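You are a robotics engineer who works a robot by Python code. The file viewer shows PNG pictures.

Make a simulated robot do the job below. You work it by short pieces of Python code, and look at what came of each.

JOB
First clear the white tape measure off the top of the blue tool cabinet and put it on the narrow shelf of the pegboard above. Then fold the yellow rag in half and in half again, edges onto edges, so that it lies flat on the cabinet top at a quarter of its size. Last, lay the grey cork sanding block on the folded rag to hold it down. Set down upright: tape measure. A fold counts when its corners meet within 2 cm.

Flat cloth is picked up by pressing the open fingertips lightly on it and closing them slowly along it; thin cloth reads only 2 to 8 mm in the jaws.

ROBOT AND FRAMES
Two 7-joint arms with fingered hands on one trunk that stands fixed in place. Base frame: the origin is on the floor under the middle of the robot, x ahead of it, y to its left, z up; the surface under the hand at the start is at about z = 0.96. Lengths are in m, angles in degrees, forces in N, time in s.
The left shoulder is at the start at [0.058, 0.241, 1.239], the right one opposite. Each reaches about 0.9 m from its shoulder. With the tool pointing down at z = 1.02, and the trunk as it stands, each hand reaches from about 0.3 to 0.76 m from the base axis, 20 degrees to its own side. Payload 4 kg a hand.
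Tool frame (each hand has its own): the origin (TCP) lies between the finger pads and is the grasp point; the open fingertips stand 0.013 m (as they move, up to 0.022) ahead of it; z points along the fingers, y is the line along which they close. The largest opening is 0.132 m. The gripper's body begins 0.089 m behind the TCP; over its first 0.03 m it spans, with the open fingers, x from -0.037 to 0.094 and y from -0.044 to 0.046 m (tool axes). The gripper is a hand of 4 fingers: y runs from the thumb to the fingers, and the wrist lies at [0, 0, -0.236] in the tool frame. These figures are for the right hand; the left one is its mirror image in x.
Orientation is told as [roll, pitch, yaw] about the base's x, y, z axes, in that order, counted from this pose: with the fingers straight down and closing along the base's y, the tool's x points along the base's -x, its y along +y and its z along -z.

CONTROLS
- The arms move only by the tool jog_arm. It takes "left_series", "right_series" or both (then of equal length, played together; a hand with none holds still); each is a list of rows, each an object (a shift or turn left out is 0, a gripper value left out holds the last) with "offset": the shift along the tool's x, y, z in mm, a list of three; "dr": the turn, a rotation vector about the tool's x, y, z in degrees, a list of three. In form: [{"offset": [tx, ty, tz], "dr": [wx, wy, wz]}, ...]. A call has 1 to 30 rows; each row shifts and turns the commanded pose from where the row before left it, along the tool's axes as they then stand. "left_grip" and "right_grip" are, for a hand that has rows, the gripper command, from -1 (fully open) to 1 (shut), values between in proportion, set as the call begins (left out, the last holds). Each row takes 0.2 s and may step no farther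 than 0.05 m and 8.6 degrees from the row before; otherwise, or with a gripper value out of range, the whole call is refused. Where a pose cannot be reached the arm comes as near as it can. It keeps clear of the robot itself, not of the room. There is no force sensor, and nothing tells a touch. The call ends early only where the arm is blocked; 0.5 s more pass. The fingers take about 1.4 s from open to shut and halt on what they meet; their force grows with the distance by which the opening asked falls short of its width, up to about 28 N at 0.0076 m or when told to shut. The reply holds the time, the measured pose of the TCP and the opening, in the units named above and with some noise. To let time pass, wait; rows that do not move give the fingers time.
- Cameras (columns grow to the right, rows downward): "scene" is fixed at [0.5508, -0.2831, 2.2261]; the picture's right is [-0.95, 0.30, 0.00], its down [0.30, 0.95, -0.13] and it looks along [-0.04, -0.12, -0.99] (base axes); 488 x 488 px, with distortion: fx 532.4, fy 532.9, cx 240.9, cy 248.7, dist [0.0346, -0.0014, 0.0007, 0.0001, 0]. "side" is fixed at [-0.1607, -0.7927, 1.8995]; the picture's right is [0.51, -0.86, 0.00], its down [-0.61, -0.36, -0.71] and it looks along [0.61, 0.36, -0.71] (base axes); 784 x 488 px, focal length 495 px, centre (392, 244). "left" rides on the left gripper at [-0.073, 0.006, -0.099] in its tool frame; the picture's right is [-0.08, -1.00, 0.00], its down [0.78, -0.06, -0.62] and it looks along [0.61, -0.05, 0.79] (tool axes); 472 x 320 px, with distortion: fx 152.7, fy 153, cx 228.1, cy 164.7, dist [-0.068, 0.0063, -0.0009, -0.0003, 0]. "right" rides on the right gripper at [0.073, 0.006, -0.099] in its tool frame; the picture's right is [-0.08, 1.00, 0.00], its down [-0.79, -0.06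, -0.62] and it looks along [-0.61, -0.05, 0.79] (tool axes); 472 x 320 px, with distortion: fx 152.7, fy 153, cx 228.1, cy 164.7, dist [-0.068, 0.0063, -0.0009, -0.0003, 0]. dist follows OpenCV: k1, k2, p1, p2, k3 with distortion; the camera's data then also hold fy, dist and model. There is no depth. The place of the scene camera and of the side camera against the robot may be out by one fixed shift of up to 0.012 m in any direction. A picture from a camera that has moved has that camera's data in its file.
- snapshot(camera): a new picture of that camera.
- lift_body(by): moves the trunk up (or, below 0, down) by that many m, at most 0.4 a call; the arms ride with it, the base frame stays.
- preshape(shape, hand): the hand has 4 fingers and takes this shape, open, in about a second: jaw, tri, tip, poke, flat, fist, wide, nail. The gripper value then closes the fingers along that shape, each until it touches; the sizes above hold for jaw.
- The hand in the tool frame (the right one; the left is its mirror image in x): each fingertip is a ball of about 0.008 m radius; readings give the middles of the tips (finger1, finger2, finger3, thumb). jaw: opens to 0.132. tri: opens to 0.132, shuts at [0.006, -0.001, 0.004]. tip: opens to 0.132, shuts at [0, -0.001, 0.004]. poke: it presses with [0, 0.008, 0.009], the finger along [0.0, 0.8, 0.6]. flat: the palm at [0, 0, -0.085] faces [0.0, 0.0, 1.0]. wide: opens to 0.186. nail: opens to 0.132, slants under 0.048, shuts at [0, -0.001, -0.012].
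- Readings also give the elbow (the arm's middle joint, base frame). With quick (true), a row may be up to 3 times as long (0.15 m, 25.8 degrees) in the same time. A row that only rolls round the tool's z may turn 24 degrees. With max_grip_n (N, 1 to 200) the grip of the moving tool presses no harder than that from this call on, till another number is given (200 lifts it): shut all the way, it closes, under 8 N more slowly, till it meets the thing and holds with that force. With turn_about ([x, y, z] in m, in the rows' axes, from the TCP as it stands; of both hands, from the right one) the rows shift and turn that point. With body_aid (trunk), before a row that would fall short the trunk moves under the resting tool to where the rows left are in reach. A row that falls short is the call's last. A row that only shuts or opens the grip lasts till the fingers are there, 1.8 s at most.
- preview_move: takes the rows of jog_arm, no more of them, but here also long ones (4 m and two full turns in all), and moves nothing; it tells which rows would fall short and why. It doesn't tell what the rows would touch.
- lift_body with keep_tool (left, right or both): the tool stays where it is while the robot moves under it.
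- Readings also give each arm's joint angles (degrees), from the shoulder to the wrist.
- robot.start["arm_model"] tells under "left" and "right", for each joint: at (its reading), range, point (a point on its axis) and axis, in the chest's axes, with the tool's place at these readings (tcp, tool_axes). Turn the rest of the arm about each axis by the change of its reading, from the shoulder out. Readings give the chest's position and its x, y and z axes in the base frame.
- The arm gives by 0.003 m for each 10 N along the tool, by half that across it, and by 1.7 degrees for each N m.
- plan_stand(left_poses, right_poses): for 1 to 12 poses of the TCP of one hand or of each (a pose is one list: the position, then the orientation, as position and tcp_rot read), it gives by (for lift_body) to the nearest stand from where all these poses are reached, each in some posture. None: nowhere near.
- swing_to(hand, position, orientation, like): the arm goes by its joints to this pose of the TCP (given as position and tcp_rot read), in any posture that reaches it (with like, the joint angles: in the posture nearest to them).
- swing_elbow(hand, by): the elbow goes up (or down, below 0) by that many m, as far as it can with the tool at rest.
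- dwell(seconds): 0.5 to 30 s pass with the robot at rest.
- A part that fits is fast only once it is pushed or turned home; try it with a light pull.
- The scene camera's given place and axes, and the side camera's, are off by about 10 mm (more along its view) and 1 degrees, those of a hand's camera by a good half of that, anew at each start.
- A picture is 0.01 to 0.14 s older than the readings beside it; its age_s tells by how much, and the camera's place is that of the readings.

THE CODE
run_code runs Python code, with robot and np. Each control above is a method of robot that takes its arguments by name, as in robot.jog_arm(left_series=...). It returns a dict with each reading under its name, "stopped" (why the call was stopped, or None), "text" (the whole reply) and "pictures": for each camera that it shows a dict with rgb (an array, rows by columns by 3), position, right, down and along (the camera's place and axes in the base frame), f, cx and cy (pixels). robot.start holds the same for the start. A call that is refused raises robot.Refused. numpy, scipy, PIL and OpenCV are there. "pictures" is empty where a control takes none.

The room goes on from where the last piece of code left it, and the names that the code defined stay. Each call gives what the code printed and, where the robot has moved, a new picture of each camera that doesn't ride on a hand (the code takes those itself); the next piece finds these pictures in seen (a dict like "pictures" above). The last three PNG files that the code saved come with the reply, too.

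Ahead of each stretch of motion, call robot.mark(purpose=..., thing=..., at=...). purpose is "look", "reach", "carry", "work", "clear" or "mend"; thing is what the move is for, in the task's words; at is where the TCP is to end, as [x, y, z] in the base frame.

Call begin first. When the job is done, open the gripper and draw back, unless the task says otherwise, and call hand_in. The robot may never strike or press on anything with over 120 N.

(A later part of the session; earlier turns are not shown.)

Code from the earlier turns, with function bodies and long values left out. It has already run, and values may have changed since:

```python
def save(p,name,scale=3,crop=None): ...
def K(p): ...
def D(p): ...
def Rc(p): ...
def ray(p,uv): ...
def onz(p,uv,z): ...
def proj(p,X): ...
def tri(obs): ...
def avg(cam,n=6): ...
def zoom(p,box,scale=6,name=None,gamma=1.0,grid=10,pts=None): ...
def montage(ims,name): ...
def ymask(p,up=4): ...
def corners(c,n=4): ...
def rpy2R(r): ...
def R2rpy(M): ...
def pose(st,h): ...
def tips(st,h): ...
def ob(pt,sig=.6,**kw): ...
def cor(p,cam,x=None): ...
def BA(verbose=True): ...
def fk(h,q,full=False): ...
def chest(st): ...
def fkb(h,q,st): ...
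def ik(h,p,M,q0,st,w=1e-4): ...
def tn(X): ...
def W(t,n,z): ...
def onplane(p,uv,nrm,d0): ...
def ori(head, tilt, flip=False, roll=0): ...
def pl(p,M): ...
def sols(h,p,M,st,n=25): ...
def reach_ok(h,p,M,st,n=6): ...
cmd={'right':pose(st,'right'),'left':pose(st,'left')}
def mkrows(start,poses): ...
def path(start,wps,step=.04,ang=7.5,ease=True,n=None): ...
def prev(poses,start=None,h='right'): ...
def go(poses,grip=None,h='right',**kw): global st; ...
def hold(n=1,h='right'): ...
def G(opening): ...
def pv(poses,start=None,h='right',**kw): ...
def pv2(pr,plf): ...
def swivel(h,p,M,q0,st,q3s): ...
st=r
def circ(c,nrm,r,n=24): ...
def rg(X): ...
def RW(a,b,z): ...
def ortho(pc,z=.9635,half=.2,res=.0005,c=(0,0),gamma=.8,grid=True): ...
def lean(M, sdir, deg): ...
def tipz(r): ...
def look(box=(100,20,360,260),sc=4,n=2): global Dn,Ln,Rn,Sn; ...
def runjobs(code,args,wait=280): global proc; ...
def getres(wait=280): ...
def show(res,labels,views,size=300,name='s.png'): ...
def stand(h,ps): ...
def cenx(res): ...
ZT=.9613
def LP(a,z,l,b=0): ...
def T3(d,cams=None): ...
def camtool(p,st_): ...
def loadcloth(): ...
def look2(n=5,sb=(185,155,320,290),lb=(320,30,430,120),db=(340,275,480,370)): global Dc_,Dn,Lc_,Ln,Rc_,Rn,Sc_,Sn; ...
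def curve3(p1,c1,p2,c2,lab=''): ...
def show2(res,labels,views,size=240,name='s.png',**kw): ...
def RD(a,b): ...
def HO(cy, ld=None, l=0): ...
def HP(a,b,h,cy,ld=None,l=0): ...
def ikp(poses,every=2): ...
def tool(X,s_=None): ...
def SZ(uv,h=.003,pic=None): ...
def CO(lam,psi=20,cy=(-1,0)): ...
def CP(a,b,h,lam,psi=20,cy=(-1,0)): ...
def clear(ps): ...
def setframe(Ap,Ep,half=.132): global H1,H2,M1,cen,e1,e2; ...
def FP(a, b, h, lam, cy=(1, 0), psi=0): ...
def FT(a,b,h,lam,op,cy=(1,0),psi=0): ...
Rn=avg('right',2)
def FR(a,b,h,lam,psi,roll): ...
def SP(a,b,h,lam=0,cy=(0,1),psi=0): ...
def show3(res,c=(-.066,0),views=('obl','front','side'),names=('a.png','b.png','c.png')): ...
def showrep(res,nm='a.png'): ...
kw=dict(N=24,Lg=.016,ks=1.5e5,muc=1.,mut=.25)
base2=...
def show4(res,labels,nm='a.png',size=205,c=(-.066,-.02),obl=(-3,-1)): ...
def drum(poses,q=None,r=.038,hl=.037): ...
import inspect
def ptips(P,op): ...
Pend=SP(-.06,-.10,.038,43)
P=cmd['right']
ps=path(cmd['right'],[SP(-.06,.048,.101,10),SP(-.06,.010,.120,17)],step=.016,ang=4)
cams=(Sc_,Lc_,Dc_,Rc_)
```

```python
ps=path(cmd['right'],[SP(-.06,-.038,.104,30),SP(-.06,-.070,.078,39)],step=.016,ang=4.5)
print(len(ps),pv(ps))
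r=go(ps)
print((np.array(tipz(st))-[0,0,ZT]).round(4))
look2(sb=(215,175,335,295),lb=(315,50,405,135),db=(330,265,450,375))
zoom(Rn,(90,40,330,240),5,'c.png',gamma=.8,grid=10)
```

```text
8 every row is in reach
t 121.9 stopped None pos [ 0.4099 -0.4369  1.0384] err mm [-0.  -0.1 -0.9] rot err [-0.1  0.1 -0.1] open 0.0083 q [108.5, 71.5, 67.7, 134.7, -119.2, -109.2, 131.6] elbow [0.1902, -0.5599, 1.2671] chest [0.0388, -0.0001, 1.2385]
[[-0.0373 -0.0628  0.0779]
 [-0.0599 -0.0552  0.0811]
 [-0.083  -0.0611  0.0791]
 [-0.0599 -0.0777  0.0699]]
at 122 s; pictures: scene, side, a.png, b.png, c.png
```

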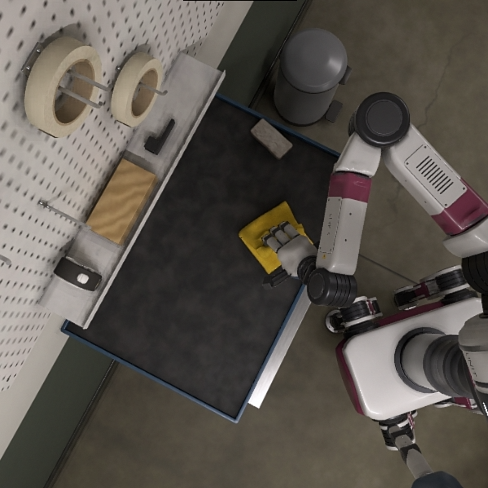

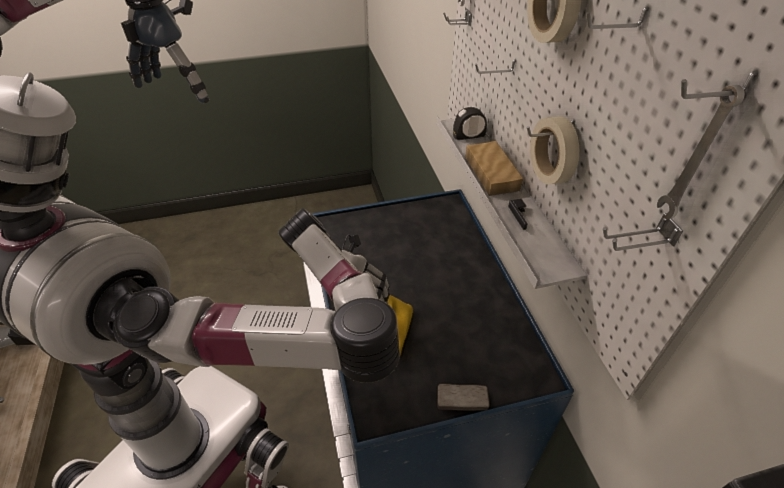

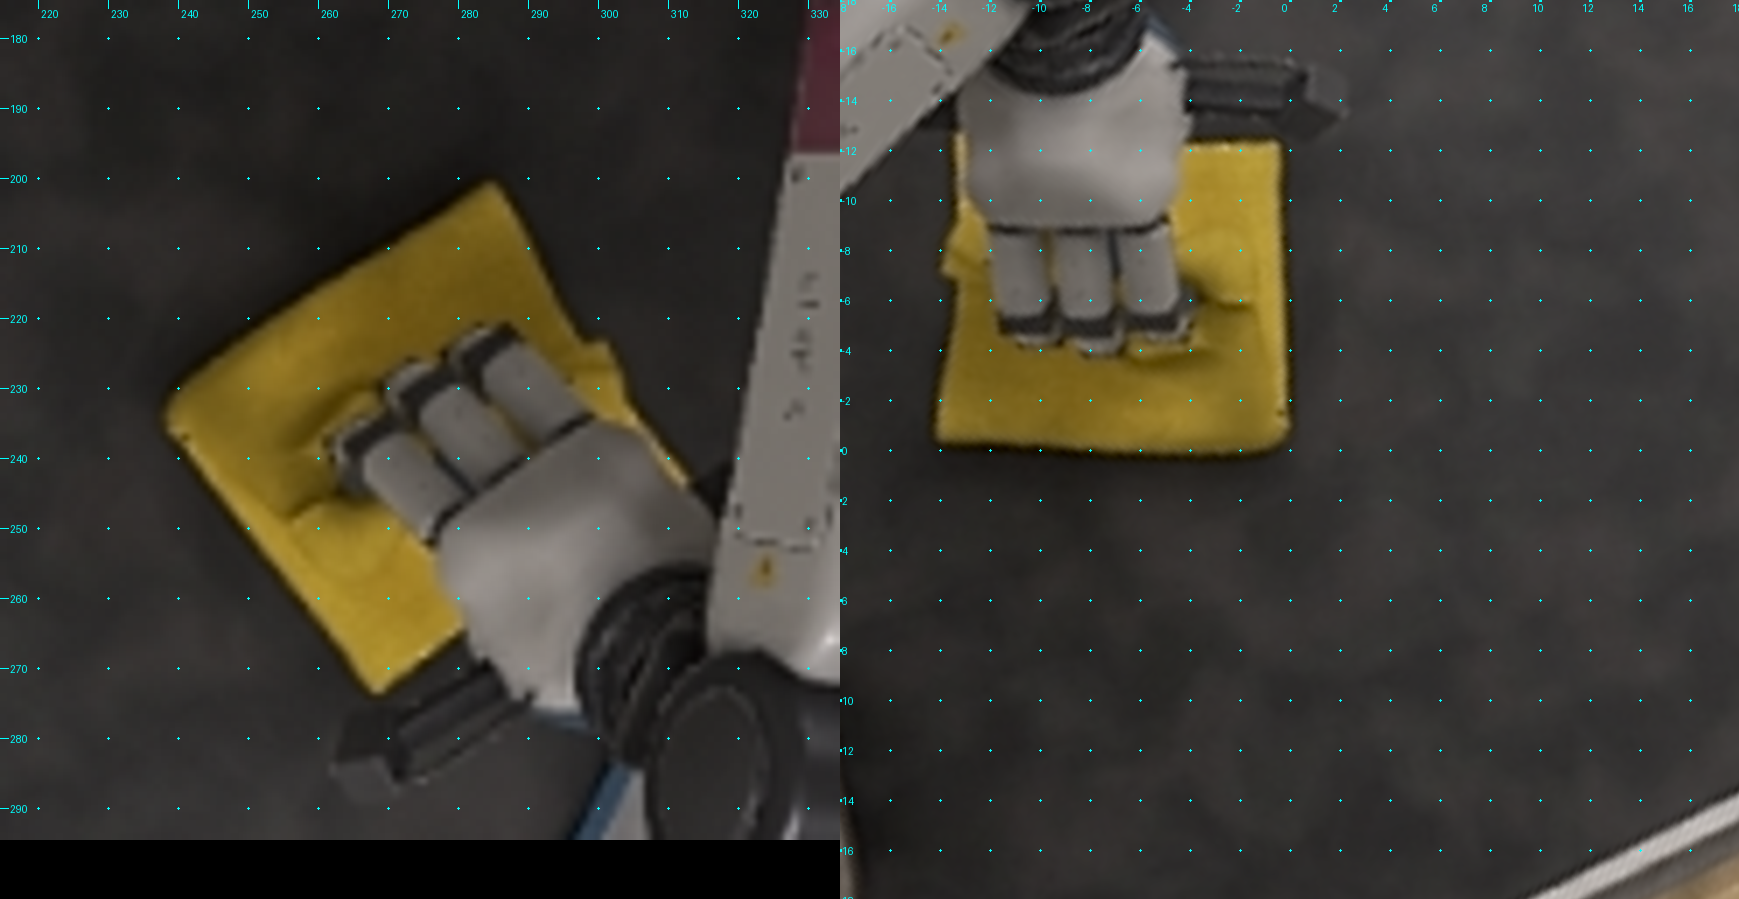

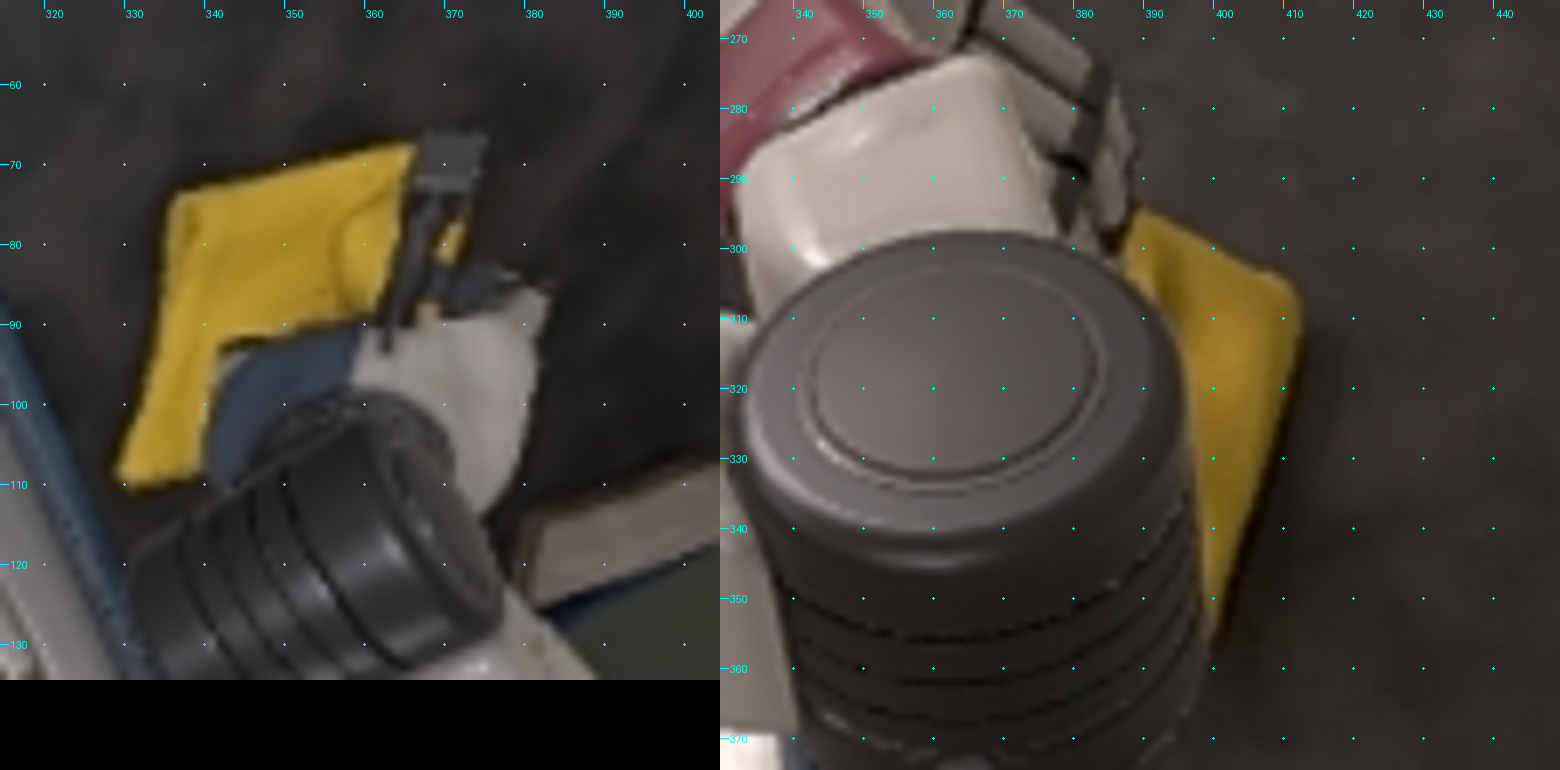

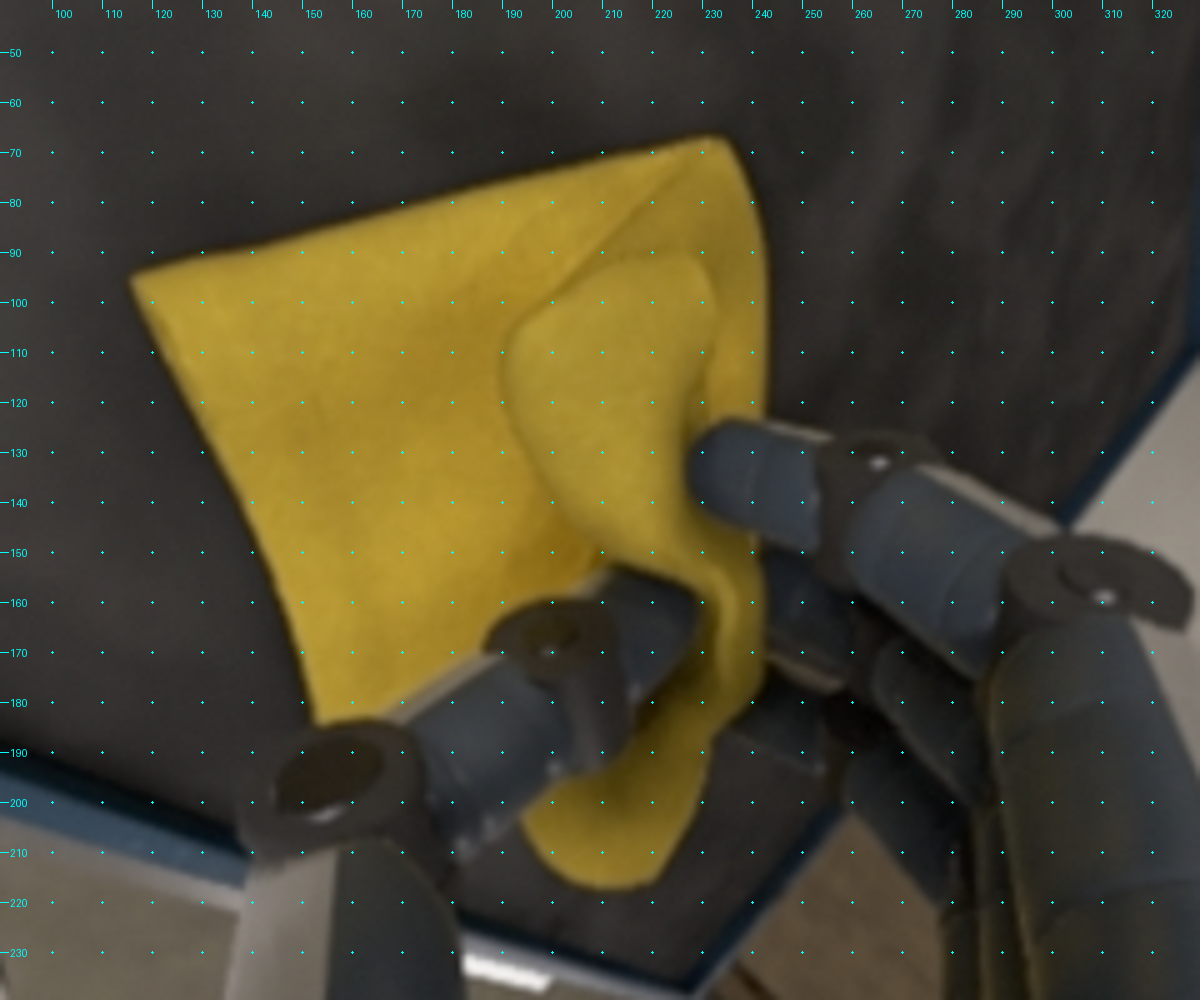

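```python
Sn=avg('scene',12);Dn=avg('side',8);Ln=avg('left',8);Rn=avg('right',6)
Sc_,Lc_,Dc_,Rc_=cor(Sn,'scene'),cor(Ln,'left'),cor(Dn,'side'),cor(Rn,'right')
def enh(p,box,s,lo=60,hi=215,ch=0,grid=10,pts=None):
    a=np.asarray(p['rgb'],float);g=np.clip((a[...,ch]-lo)/(hi-lo),0,1)*255
    q=dict(p);q['rgb']=np.stack([g,g,g],-1)*.75+a*.25
    return zoom(q,box,s,grid=grid,pts=pts)
enh(Sn,(230,192,320,282),12).save('a.png')
montage([enh(Ln,(325,58,390,115),14),enh(Dn,(375,285,425,365),10,lo=40,hi=190)],'b.png')
enh(Rn,(160,55,280,225),7,lo=50,hi=200).save('c.png')
st45=(Sc_,Lc_,Dc_,Rc_)
```

```text
at 122 s; pictures: a.png, b.png, c.png
```

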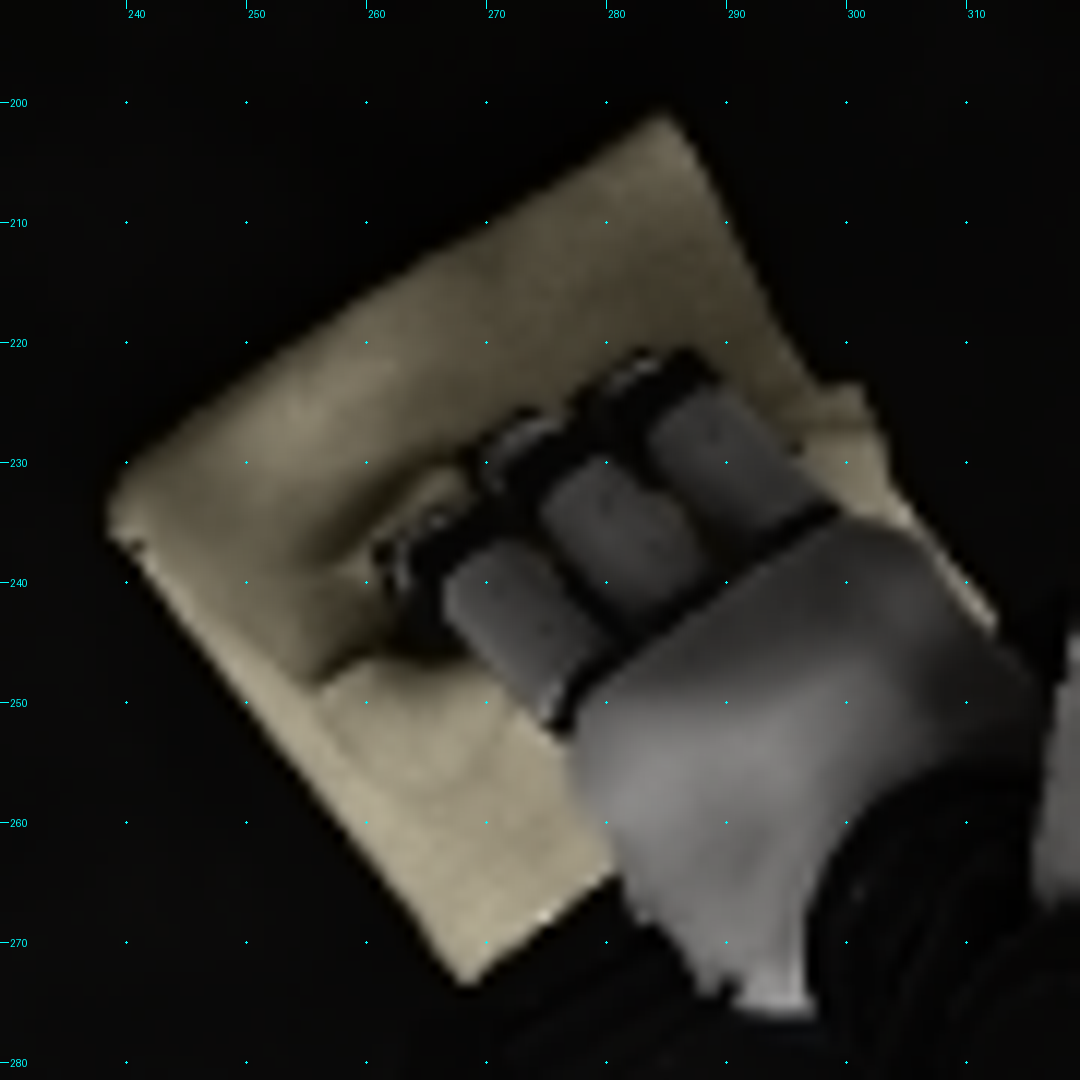

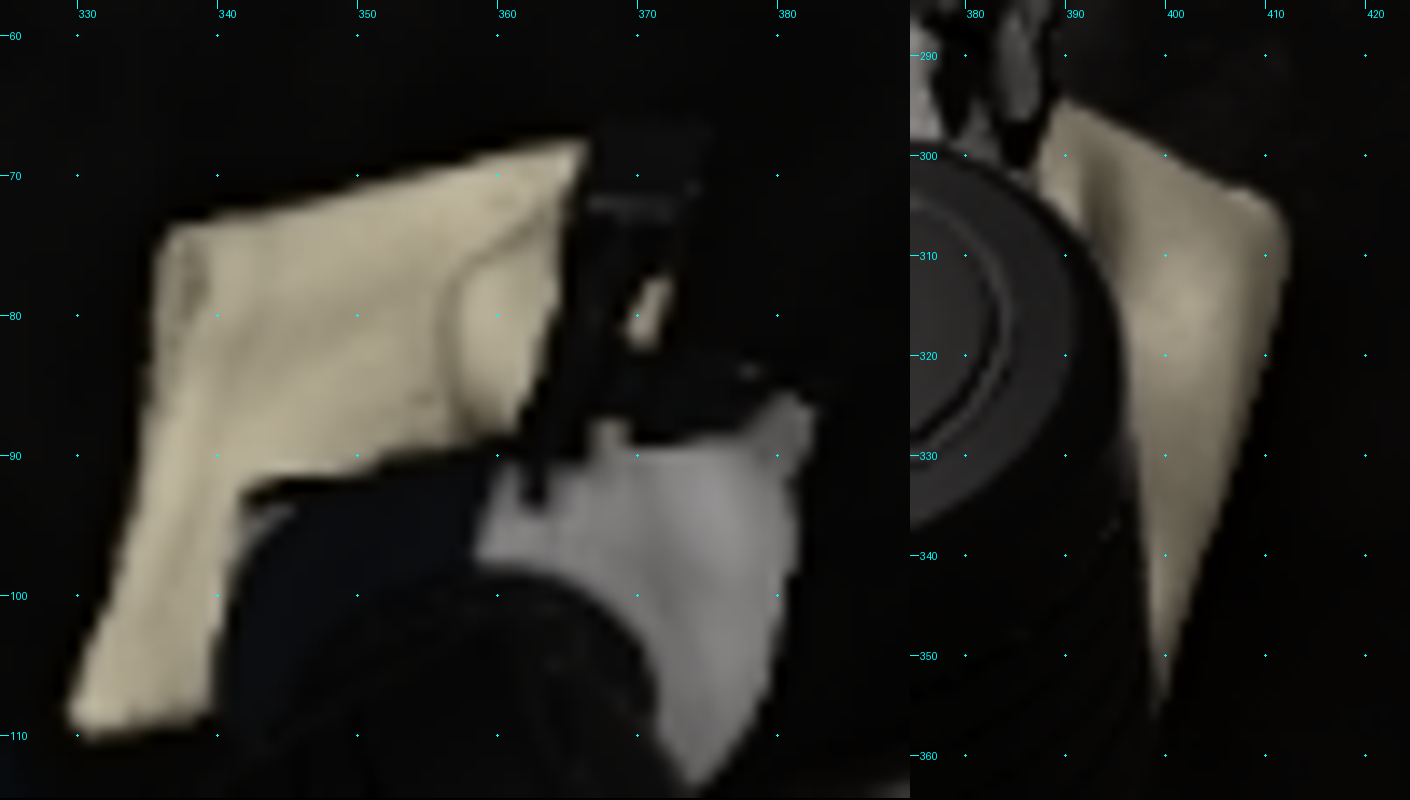

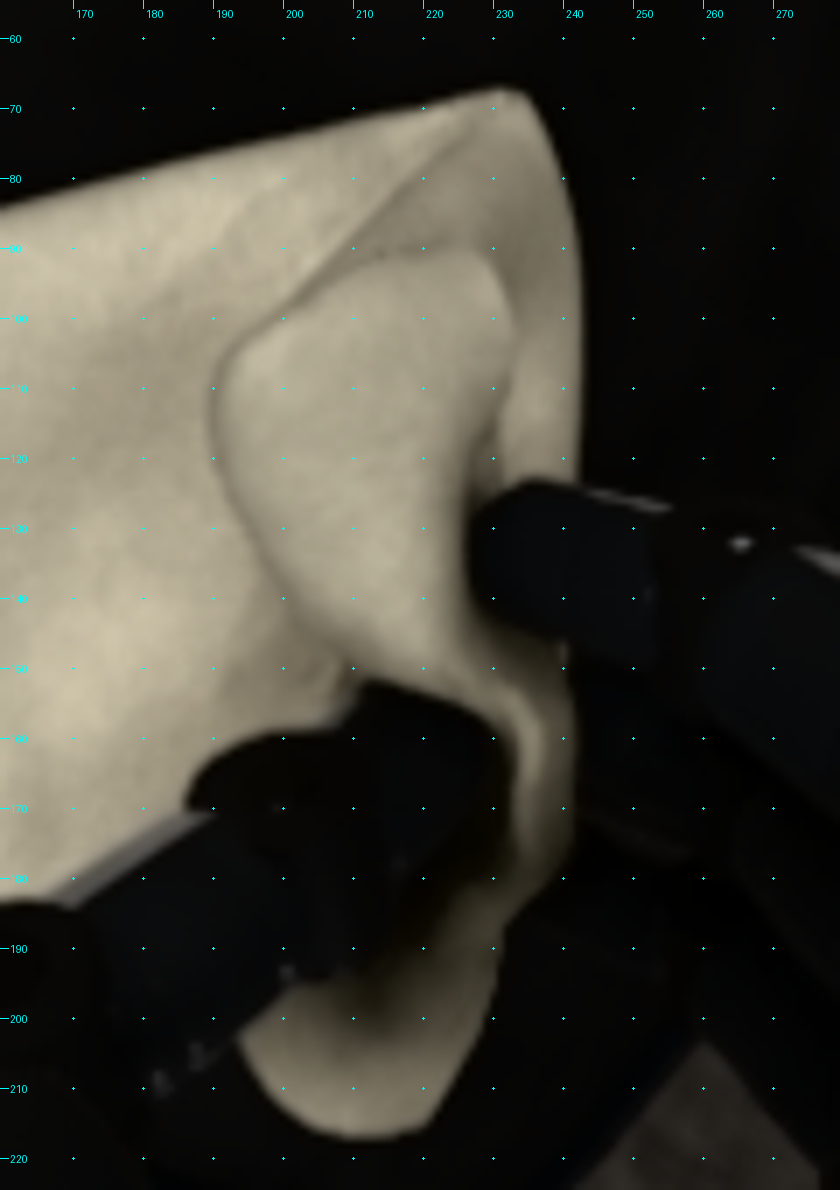

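```python
o=T3({'kink':((239,234.5),None,(409.5,305),(232,68)),
 'F2':((256.8,248.5),None,(390,294.8),(226,91)),
 'apexT':((262,257),(357,77.5),None,(192,105)),
 'F1':((268.5,273.5),(336.3,73.8),None,(116,95)),
 'openfold':((285,201),None,None,None) if 0 else ((285,201),None,(399.5,356),None)},st45)
for uv,h in [((285,201),.01),((285,201),.018),((262,215.7),.012),((250,223),.012),((244,227.5),.012)]: print(uv,SZ(uv,h))
for uv,h in [((301,224),.07),((302,227.5),.075),((297,223.5),.06),((263,230.5),.055),((257,238),.055)]: print(uv,SZ(uv,h))
for uv,h in [((242.5,110),.015),((241,85),.015),((237,72),.015)]: print('R',uv,SZ(uv,h,Rc_))
for uv,h in [((412.5,309),.015),((409,324),.015),((404,342),.015)]: print('D',uv,SZ(uv,h,Dc_))
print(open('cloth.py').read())
print(kw)
```

```text
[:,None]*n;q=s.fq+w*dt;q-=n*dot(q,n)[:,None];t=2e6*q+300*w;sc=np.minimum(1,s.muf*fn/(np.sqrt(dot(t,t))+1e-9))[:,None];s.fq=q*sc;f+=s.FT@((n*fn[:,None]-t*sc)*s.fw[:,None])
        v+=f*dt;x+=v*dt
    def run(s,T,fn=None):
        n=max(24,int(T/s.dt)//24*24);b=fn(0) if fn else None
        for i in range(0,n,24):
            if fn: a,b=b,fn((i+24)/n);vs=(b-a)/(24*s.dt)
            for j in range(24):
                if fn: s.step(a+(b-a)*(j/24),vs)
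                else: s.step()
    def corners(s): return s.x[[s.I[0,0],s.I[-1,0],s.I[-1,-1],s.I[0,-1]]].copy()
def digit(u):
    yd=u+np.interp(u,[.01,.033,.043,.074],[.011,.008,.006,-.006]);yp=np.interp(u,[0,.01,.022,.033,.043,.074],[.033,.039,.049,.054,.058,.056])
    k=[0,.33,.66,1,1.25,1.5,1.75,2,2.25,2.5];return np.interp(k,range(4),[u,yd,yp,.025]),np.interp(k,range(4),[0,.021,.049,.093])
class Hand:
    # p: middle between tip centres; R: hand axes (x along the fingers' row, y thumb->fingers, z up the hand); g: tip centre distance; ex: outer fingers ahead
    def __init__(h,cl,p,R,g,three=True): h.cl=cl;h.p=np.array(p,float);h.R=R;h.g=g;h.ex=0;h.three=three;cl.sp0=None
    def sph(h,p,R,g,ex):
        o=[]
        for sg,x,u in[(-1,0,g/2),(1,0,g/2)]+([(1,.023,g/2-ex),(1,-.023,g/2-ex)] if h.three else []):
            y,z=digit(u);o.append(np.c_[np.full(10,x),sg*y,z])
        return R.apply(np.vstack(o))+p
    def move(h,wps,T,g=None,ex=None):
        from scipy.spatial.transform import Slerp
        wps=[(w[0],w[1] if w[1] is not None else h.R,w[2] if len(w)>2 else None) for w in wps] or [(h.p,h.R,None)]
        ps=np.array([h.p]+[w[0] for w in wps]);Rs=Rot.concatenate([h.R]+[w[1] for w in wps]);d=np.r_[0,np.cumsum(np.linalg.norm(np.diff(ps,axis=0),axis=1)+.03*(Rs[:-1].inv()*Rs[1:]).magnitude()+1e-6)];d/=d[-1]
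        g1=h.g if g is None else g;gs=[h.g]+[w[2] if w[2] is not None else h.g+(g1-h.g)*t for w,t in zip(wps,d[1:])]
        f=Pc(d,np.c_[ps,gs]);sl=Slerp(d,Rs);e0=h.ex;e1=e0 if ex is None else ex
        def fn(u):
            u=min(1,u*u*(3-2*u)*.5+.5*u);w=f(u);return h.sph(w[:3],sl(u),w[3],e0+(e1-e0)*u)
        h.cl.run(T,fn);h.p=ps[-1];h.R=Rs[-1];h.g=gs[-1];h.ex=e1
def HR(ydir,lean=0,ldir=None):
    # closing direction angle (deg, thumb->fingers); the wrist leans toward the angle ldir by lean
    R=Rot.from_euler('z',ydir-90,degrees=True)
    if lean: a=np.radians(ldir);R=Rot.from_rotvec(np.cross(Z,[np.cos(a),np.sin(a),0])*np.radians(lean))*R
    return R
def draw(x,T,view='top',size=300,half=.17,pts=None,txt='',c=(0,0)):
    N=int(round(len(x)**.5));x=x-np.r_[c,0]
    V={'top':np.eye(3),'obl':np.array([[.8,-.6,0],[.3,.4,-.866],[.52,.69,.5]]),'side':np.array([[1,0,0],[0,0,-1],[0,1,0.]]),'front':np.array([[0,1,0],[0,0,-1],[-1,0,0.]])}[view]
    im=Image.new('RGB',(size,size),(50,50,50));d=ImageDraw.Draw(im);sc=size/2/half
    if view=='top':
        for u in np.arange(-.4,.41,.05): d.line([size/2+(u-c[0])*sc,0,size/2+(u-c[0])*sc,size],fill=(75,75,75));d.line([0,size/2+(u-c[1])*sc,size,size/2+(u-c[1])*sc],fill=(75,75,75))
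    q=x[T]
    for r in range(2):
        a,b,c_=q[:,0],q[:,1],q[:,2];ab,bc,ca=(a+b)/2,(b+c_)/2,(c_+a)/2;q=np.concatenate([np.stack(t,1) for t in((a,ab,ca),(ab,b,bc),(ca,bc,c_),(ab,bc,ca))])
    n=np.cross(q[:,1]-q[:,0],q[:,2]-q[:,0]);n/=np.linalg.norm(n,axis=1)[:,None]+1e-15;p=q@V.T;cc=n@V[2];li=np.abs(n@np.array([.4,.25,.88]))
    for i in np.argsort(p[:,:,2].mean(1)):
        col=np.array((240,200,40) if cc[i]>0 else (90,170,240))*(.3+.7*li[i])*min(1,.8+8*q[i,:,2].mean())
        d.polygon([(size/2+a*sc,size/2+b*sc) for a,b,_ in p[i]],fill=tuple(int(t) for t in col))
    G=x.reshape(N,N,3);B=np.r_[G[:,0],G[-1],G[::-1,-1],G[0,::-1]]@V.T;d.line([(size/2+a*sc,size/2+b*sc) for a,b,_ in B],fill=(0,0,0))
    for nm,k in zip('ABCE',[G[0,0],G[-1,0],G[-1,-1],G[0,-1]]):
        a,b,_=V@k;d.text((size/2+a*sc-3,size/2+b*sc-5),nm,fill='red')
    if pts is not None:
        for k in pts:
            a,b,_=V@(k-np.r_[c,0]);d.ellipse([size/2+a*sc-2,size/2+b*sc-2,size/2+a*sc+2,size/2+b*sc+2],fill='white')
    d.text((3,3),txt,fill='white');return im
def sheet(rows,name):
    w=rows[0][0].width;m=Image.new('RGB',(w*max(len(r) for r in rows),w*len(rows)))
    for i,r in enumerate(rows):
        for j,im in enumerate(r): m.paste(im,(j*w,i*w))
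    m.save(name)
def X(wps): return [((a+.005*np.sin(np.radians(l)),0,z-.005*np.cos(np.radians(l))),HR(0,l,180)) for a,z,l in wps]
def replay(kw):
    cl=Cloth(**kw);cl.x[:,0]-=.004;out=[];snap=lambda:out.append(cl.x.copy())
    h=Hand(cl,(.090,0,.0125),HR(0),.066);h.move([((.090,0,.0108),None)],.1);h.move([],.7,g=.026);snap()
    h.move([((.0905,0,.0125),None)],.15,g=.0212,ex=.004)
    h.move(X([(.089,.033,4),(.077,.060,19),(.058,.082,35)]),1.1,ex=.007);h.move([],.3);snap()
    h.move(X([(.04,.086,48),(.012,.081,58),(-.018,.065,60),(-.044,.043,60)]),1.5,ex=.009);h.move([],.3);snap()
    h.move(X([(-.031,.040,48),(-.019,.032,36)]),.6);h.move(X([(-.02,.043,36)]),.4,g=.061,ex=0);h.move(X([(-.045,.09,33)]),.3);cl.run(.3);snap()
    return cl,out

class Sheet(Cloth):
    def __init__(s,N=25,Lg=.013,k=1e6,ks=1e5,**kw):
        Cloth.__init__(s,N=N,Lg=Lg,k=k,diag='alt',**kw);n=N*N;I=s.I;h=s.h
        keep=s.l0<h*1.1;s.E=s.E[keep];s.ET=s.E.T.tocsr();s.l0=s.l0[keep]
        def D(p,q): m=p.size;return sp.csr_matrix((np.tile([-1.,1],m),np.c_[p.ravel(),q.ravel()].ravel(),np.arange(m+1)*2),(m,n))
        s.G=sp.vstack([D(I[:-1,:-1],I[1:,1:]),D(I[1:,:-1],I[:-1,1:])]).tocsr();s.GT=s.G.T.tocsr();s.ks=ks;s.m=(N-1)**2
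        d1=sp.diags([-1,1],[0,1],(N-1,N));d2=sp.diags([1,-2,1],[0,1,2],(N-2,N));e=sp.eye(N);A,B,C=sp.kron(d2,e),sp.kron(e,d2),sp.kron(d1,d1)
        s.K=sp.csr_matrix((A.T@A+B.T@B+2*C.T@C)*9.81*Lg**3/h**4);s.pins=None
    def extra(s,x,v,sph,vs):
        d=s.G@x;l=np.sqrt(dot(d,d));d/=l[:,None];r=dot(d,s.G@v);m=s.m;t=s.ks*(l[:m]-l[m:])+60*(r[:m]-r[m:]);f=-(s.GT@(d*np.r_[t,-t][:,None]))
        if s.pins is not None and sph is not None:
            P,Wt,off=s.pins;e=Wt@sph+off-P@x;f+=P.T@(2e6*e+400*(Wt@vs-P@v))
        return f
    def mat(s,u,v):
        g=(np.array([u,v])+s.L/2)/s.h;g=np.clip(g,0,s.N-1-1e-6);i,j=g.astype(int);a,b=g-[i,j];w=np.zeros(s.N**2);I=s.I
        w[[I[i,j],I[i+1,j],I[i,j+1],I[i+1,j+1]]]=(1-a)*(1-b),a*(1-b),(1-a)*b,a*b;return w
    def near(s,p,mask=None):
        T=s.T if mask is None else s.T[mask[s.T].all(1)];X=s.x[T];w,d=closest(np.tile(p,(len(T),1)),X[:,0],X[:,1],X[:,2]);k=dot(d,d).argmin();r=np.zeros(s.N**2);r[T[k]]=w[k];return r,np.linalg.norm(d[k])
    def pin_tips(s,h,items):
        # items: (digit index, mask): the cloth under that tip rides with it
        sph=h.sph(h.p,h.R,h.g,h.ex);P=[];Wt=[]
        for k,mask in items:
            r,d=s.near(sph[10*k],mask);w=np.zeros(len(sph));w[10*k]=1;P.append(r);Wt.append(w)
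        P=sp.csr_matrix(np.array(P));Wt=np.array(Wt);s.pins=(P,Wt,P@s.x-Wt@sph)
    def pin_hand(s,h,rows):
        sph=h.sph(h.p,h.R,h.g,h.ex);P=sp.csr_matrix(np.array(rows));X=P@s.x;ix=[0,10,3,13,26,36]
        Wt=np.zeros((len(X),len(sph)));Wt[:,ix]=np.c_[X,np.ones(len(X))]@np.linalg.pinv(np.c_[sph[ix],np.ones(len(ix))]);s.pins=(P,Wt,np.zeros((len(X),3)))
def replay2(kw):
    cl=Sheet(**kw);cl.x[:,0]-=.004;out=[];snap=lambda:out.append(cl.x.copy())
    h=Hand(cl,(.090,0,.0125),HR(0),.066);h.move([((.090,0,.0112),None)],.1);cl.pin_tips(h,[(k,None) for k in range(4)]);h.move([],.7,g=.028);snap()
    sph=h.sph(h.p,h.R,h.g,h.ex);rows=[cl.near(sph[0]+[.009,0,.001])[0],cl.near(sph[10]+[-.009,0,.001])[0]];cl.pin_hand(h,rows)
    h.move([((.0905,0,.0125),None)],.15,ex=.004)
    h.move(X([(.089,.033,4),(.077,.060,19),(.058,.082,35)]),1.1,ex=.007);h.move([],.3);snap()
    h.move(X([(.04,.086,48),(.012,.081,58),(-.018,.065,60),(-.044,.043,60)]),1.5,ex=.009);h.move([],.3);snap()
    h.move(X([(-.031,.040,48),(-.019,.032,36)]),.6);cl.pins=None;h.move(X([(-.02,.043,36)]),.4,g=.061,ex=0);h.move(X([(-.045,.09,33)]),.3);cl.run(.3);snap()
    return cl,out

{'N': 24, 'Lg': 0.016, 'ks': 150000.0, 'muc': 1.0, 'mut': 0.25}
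at 122 s; pictures: none, as the robot has not moved
```

```python
o=T3({'kink':((239,234.5),None,(409.5,305),(232,68)),
 'F2':((256.8,248.5),None,(390,294.8),(226,91)),
 'apexT':((262,257),(357,77.5),None,(192,105)),
 'F1':((268.5,273.5),(336.3,73.8),None,(116,95)),
 'openfold':((285,201),None,(399.5,356),None)},st45)
for uv,h in [((285,201),.01),((285,201),.018),((262,215.7),.012),((250,223),.012),((244,227.5),.012)]: print(uv,SZ(uv,h))
for uv,h in [((301,224),.07),((302,227.5),.075),((297,223.5),.06),((263,230.5),.055),((257,238),.055)]: print(uv,SZ(uv,h))
for uv,h in [((242.5,110),.015),((241,85),.015),((237,72),.015)]: print('R',uv,SZ(uv,h,Rc_))
for uv,h in [((412.5,309),.015),((409,324),.015),((404,342),.015)]: print('D',uv,SZ(uv,h,Dc_))
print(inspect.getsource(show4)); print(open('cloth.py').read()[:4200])
```

```text
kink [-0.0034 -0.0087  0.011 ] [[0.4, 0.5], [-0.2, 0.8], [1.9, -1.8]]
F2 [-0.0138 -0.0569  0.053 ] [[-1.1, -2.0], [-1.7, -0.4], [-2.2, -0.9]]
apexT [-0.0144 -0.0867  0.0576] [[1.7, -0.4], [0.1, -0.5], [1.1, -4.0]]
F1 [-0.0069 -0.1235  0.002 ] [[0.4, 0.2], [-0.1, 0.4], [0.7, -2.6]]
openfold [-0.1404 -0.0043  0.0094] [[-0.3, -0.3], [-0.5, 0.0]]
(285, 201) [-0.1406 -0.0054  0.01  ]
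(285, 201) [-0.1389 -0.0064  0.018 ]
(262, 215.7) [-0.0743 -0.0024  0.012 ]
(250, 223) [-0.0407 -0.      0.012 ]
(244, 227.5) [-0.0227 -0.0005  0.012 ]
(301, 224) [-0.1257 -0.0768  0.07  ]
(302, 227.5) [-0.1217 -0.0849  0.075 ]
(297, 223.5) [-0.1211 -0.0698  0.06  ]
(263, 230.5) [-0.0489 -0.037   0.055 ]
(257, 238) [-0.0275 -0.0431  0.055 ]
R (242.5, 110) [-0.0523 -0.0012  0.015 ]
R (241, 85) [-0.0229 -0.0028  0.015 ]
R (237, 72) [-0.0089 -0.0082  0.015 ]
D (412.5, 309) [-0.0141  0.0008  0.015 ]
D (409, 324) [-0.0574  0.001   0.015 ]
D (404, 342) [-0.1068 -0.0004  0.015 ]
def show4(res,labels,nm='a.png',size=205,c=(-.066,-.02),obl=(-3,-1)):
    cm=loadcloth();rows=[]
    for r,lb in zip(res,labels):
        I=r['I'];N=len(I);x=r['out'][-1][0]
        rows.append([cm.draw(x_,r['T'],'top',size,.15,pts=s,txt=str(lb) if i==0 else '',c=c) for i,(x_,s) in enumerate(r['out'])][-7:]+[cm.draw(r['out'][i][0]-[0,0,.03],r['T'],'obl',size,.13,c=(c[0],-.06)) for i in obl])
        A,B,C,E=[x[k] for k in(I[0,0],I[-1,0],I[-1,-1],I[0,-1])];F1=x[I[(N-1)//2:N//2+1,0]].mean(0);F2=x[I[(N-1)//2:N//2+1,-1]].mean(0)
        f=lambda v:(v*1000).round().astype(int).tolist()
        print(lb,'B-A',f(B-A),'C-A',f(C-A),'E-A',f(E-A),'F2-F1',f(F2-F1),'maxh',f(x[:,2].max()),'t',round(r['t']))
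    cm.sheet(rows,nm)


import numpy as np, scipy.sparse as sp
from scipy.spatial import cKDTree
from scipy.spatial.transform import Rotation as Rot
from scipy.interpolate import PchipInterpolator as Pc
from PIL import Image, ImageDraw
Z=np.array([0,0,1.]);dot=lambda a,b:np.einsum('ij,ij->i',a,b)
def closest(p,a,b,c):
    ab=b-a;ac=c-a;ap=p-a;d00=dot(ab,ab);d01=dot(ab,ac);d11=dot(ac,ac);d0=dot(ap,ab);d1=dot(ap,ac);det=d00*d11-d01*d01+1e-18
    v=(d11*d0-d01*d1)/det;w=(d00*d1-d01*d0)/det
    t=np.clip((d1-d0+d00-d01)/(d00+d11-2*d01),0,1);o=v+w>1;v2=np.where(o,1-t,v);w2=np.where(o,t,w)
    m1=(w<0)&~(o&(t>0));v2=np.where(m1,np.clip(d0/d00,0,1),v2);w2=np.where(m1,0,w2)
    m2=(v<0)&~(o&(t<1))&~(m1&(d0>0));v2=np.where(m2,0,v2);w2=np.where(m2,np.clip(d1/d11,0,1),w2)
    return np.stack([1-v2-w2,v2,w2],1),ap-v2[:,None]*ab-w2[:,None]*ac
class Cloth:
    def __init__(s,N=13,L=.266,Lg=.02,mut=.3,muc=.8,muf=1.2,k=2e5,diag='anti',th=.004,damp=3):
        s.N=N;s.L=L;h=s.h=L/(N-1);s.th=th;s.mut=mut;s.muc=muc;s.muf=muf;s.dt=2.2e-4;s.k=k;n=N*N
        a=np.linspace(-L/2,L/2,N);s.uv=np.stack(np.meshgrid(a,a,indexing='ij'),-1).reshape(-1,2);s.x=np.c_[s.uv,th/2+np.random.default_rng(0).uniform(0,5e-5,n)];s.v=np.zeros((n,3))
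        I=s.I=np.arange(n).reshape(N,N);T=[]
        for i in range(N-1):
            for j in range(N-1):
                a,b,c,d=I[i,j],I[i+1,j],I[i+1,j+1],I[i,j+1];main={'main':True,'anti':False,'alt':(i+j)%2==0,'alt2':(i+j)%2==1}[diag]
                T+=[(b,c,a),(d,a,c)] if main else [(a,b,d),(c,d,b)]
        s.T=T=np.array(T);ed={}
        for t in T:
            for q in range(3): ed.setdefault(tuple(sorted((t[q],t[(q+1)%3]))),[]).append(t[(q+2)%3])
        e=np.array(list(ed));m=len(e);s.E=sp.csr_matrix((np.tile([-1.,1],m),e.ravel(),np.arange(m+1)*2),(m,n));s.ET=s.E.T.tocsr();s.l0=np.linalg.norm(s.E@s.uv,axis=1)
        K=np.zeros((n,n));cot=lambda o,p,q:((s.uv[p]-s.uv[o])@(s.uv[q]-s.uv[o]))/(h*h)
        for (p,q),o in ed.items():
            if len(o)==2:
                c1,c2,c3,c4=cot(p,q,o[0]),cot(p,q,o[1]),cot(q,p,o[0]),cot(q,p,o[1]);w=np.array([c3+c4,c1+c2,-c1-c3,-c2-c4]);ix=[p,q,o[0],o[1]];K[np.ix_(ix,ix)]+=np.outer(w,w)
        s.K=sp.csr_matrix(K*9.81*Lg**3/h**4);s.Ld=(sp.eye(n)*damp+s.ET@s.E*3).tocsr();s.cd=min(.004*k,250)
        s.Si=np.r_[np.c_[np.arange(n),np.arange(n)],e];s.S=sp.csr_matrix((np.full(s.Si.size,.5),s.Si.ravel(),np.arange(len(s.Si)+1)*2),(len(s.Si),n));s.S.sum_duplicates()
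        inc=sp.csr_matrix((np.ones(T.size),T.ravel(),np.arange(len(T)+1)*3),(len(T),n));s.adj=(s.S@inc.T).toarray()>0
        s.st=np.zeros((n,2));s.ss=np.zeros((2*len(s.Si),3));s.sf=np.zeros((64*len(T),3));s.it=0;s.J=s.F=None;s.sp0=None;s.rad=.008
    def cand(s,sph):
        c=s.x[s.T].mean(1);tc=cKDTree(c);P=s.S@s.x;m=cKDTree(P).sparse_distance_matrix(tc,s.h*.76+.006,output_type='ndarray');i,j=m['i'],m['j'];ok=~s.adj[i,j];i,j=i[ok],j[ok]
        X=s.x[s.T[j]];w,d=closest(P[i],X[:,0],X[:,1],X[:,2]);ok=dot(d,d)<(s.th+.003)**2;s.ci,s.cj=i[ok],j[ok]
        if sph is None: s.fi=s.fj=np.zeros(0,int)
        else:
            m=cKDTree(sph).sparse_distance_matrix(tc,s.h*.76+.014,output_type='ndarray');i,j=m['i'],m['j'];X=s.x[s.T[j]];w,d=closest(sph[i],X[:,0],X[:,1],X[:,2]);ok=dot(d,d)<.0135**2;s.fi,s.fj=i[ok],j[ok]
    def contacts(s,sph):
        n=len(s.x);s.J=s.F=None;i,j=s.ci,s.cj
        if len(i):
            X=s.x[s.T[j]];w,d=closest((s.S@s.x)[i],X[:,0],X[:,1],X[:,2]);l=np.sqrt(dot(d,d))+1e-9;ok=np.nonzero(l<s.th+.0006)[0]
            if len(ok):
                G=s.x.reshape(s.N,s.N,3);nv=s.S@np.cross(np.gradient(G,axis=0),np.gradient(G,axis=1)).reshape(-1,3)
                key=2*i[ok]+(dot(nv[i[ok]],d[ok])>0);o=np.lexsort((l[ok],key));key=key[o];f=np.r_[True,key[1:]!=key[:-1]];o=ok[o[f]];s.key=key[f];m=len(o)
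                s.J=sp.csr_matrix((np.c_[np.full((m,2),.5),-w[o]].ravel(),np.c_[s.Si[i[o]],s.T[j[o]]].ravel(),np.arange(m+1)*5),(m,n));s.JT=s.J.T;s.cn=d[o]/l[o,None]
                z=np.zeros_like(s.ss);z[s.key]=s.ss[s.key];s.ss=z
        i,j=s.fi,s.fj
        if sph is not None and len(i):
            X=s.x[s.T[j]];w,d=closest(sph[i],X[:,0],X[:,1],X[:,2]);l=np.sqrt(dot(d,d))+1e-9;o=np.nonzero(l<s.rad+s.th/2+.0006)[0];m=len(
at 122 s; pictures: none, as the robot has not moved
```

```python
codeR=base2+'''
def clamp2(cl,h):
    sph=h.sph(h.p,h.R,h.g,h.ex);y=h.R.apply([0,1,0]);rows=[];ts=[]
    for k,sg in((0,1),(10,-1)):
        for m,d in((cl.top,.010),(cl.bot,.014)): rows.append(cl.near(sph[k]+y*sg*d+[0,0,.001],m)[0]);ts.append(d/h.g if k==0 else 1-d/h.g)
    P=sp.csr_matrix(np.array(rows));Wt=np.zeros((len(rows),len(sph)));Wt[:,0]=1-np.array(ts);Wt[:,10]=ts;cl.pins=(P,Wt,np.zeros((len(rows),3)))
def job(a):
    kw,P=a;t=time.time();cl=folded(kw);out=[];H=[];snap=lambda:out.append((cl.x.copy(),H[0].sph(H[0].p,H[0].R,H[0].g,H[0].ex)))
    ac=cl.x[:,0].max()-.057;L=P.get('L',.0465)
    th=np.array([ac,.133-L,.0152])
    def hp(b,z): f=np.array([ac,b,z]);v=f-th;return ((f+th)/2,HR(90,np.degrees(np.arctan2(v[2],v[1])),270),np.linalg.norm(v))
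    p,R,g=hp(.133+.0105,.009);h=Hand(cl,p+[0,0,.012],R,g);H.append(h);h.move([(p,R,g)],.2);h.move([hp(.133+.009,.009)],.1)
    cl.pin_tips(h,[(k,m) for k in range(4) for m in(cl.top,cl.bot)]);h.move([hp(.133-L+.033,.012)],.6);clamp2(cl,h);h.move([((ac,h.p[1],.018),HR(90))],.2,ex=.002);snap()
    o=-.0095
    h.move([((ac,.086+o,.062),HR(90,2,270))],.6,ex=.003);snap()
    h.move([((ac,.048+o,.099),HR(90,10,270)),((ac,.011+o,.119),HR(90,17,270))],.9,ex=.004);h.move([],.2);snap()
    h.move([((ac,-.036+o,.102),HR(90,30,270)),((ac,-.0665+o,.0775),HR(90,39,270))],.9);h.move([],.3);snap()
    pickle.dump((cl,h,ac),open(P['f'],'wb'))
    return dict(T=cl.T,out=out,t=time.time()-t,I=cl.I)
'''
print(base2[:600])
res=runjobs(codeR,[(kw,dict(f='s1.pk')),(dict(kw,Lg=.02,N=22),dict(f='s2.pk',L=.05))])
show4(res,['16','20'],size=300)
for r_ in res:
    I=r_['I'];N=len(I);x=r_['out'][-1][0]+[0,.0095,0]
    print('open edge bottom',(x[I[0,:]]*1000).round().astype(int).tolist())
    print('tube',((x[I[N//2-1,:]]+x[I[N//2,:]])*500).round().astype(int).tolist())
```

```text
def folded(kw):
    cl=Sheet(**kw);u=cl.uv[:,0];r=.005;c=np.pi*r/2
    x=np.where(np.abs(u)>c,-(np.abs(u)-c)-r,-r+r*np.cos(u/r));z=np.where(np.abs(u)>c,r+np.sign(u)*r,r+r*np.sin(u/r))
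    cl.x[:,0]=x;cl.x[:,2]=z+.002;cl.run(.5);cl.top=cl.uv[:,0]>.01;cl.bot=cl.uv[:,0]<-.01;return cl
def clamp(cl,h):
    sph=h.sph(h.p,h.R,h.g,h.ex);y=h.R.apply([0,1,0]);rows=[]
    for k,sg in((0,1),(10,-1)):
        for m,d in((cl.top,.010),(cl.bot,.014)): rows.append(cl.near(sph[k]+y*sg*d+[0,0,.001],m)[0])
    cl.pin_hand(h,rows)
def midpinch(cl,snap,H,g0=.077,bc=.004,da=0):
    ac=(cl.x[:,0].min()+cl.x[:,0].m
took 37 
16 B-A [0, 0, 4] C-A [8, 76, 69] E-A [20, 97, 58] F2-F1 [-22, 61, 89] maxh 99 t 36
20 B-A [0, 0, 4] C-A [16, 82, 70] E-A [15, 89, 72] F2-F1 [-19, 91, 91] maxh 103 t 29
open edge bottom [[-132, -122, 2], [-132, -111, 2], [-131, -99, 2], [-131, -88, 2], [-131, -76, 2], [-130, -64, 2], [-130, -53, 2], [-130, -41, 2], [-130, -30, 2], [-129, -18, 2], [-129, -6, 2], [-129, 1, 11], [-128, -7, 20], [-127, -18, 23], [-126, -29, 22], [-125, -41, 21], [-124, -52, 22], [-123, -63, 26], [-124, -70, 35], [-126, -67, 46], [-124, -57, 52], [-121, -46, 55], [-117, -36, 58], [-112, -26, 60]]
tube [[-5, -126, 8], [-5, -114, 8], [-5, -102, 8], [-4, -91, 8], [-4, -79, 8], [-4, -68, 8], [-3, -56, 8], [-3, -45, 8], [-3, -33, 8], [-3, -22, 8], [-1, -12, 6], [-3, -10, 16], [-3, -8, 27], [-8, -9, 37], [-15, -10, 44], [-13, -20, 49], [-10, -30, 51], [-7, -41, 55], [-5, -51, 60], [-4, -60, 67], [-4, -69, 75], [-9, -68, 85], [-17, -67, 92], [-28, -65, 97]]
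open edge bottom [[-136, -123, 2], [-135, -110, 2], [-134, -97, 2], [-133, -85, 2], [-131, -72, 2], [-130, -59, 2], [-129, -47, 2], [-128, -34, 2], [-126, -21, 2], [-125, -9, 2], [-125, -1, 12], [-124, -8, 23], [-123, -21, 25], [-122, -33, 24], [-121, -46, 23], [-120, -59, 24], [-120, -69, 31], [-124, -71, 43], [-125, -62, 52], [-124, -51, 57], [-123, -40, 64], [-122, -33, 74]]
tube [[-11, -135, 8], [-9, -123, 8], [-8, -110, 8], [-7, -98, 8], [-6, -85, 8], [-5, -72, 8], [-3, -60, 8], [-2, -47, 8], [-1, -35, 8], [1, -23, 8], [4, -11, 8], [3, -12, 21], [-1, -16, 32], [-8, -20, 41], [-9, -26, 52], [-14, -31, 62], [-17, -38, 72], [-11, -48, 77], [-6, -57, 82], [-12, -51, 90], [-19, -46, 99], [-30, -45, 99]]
at 122 s; pictures: a.png
```

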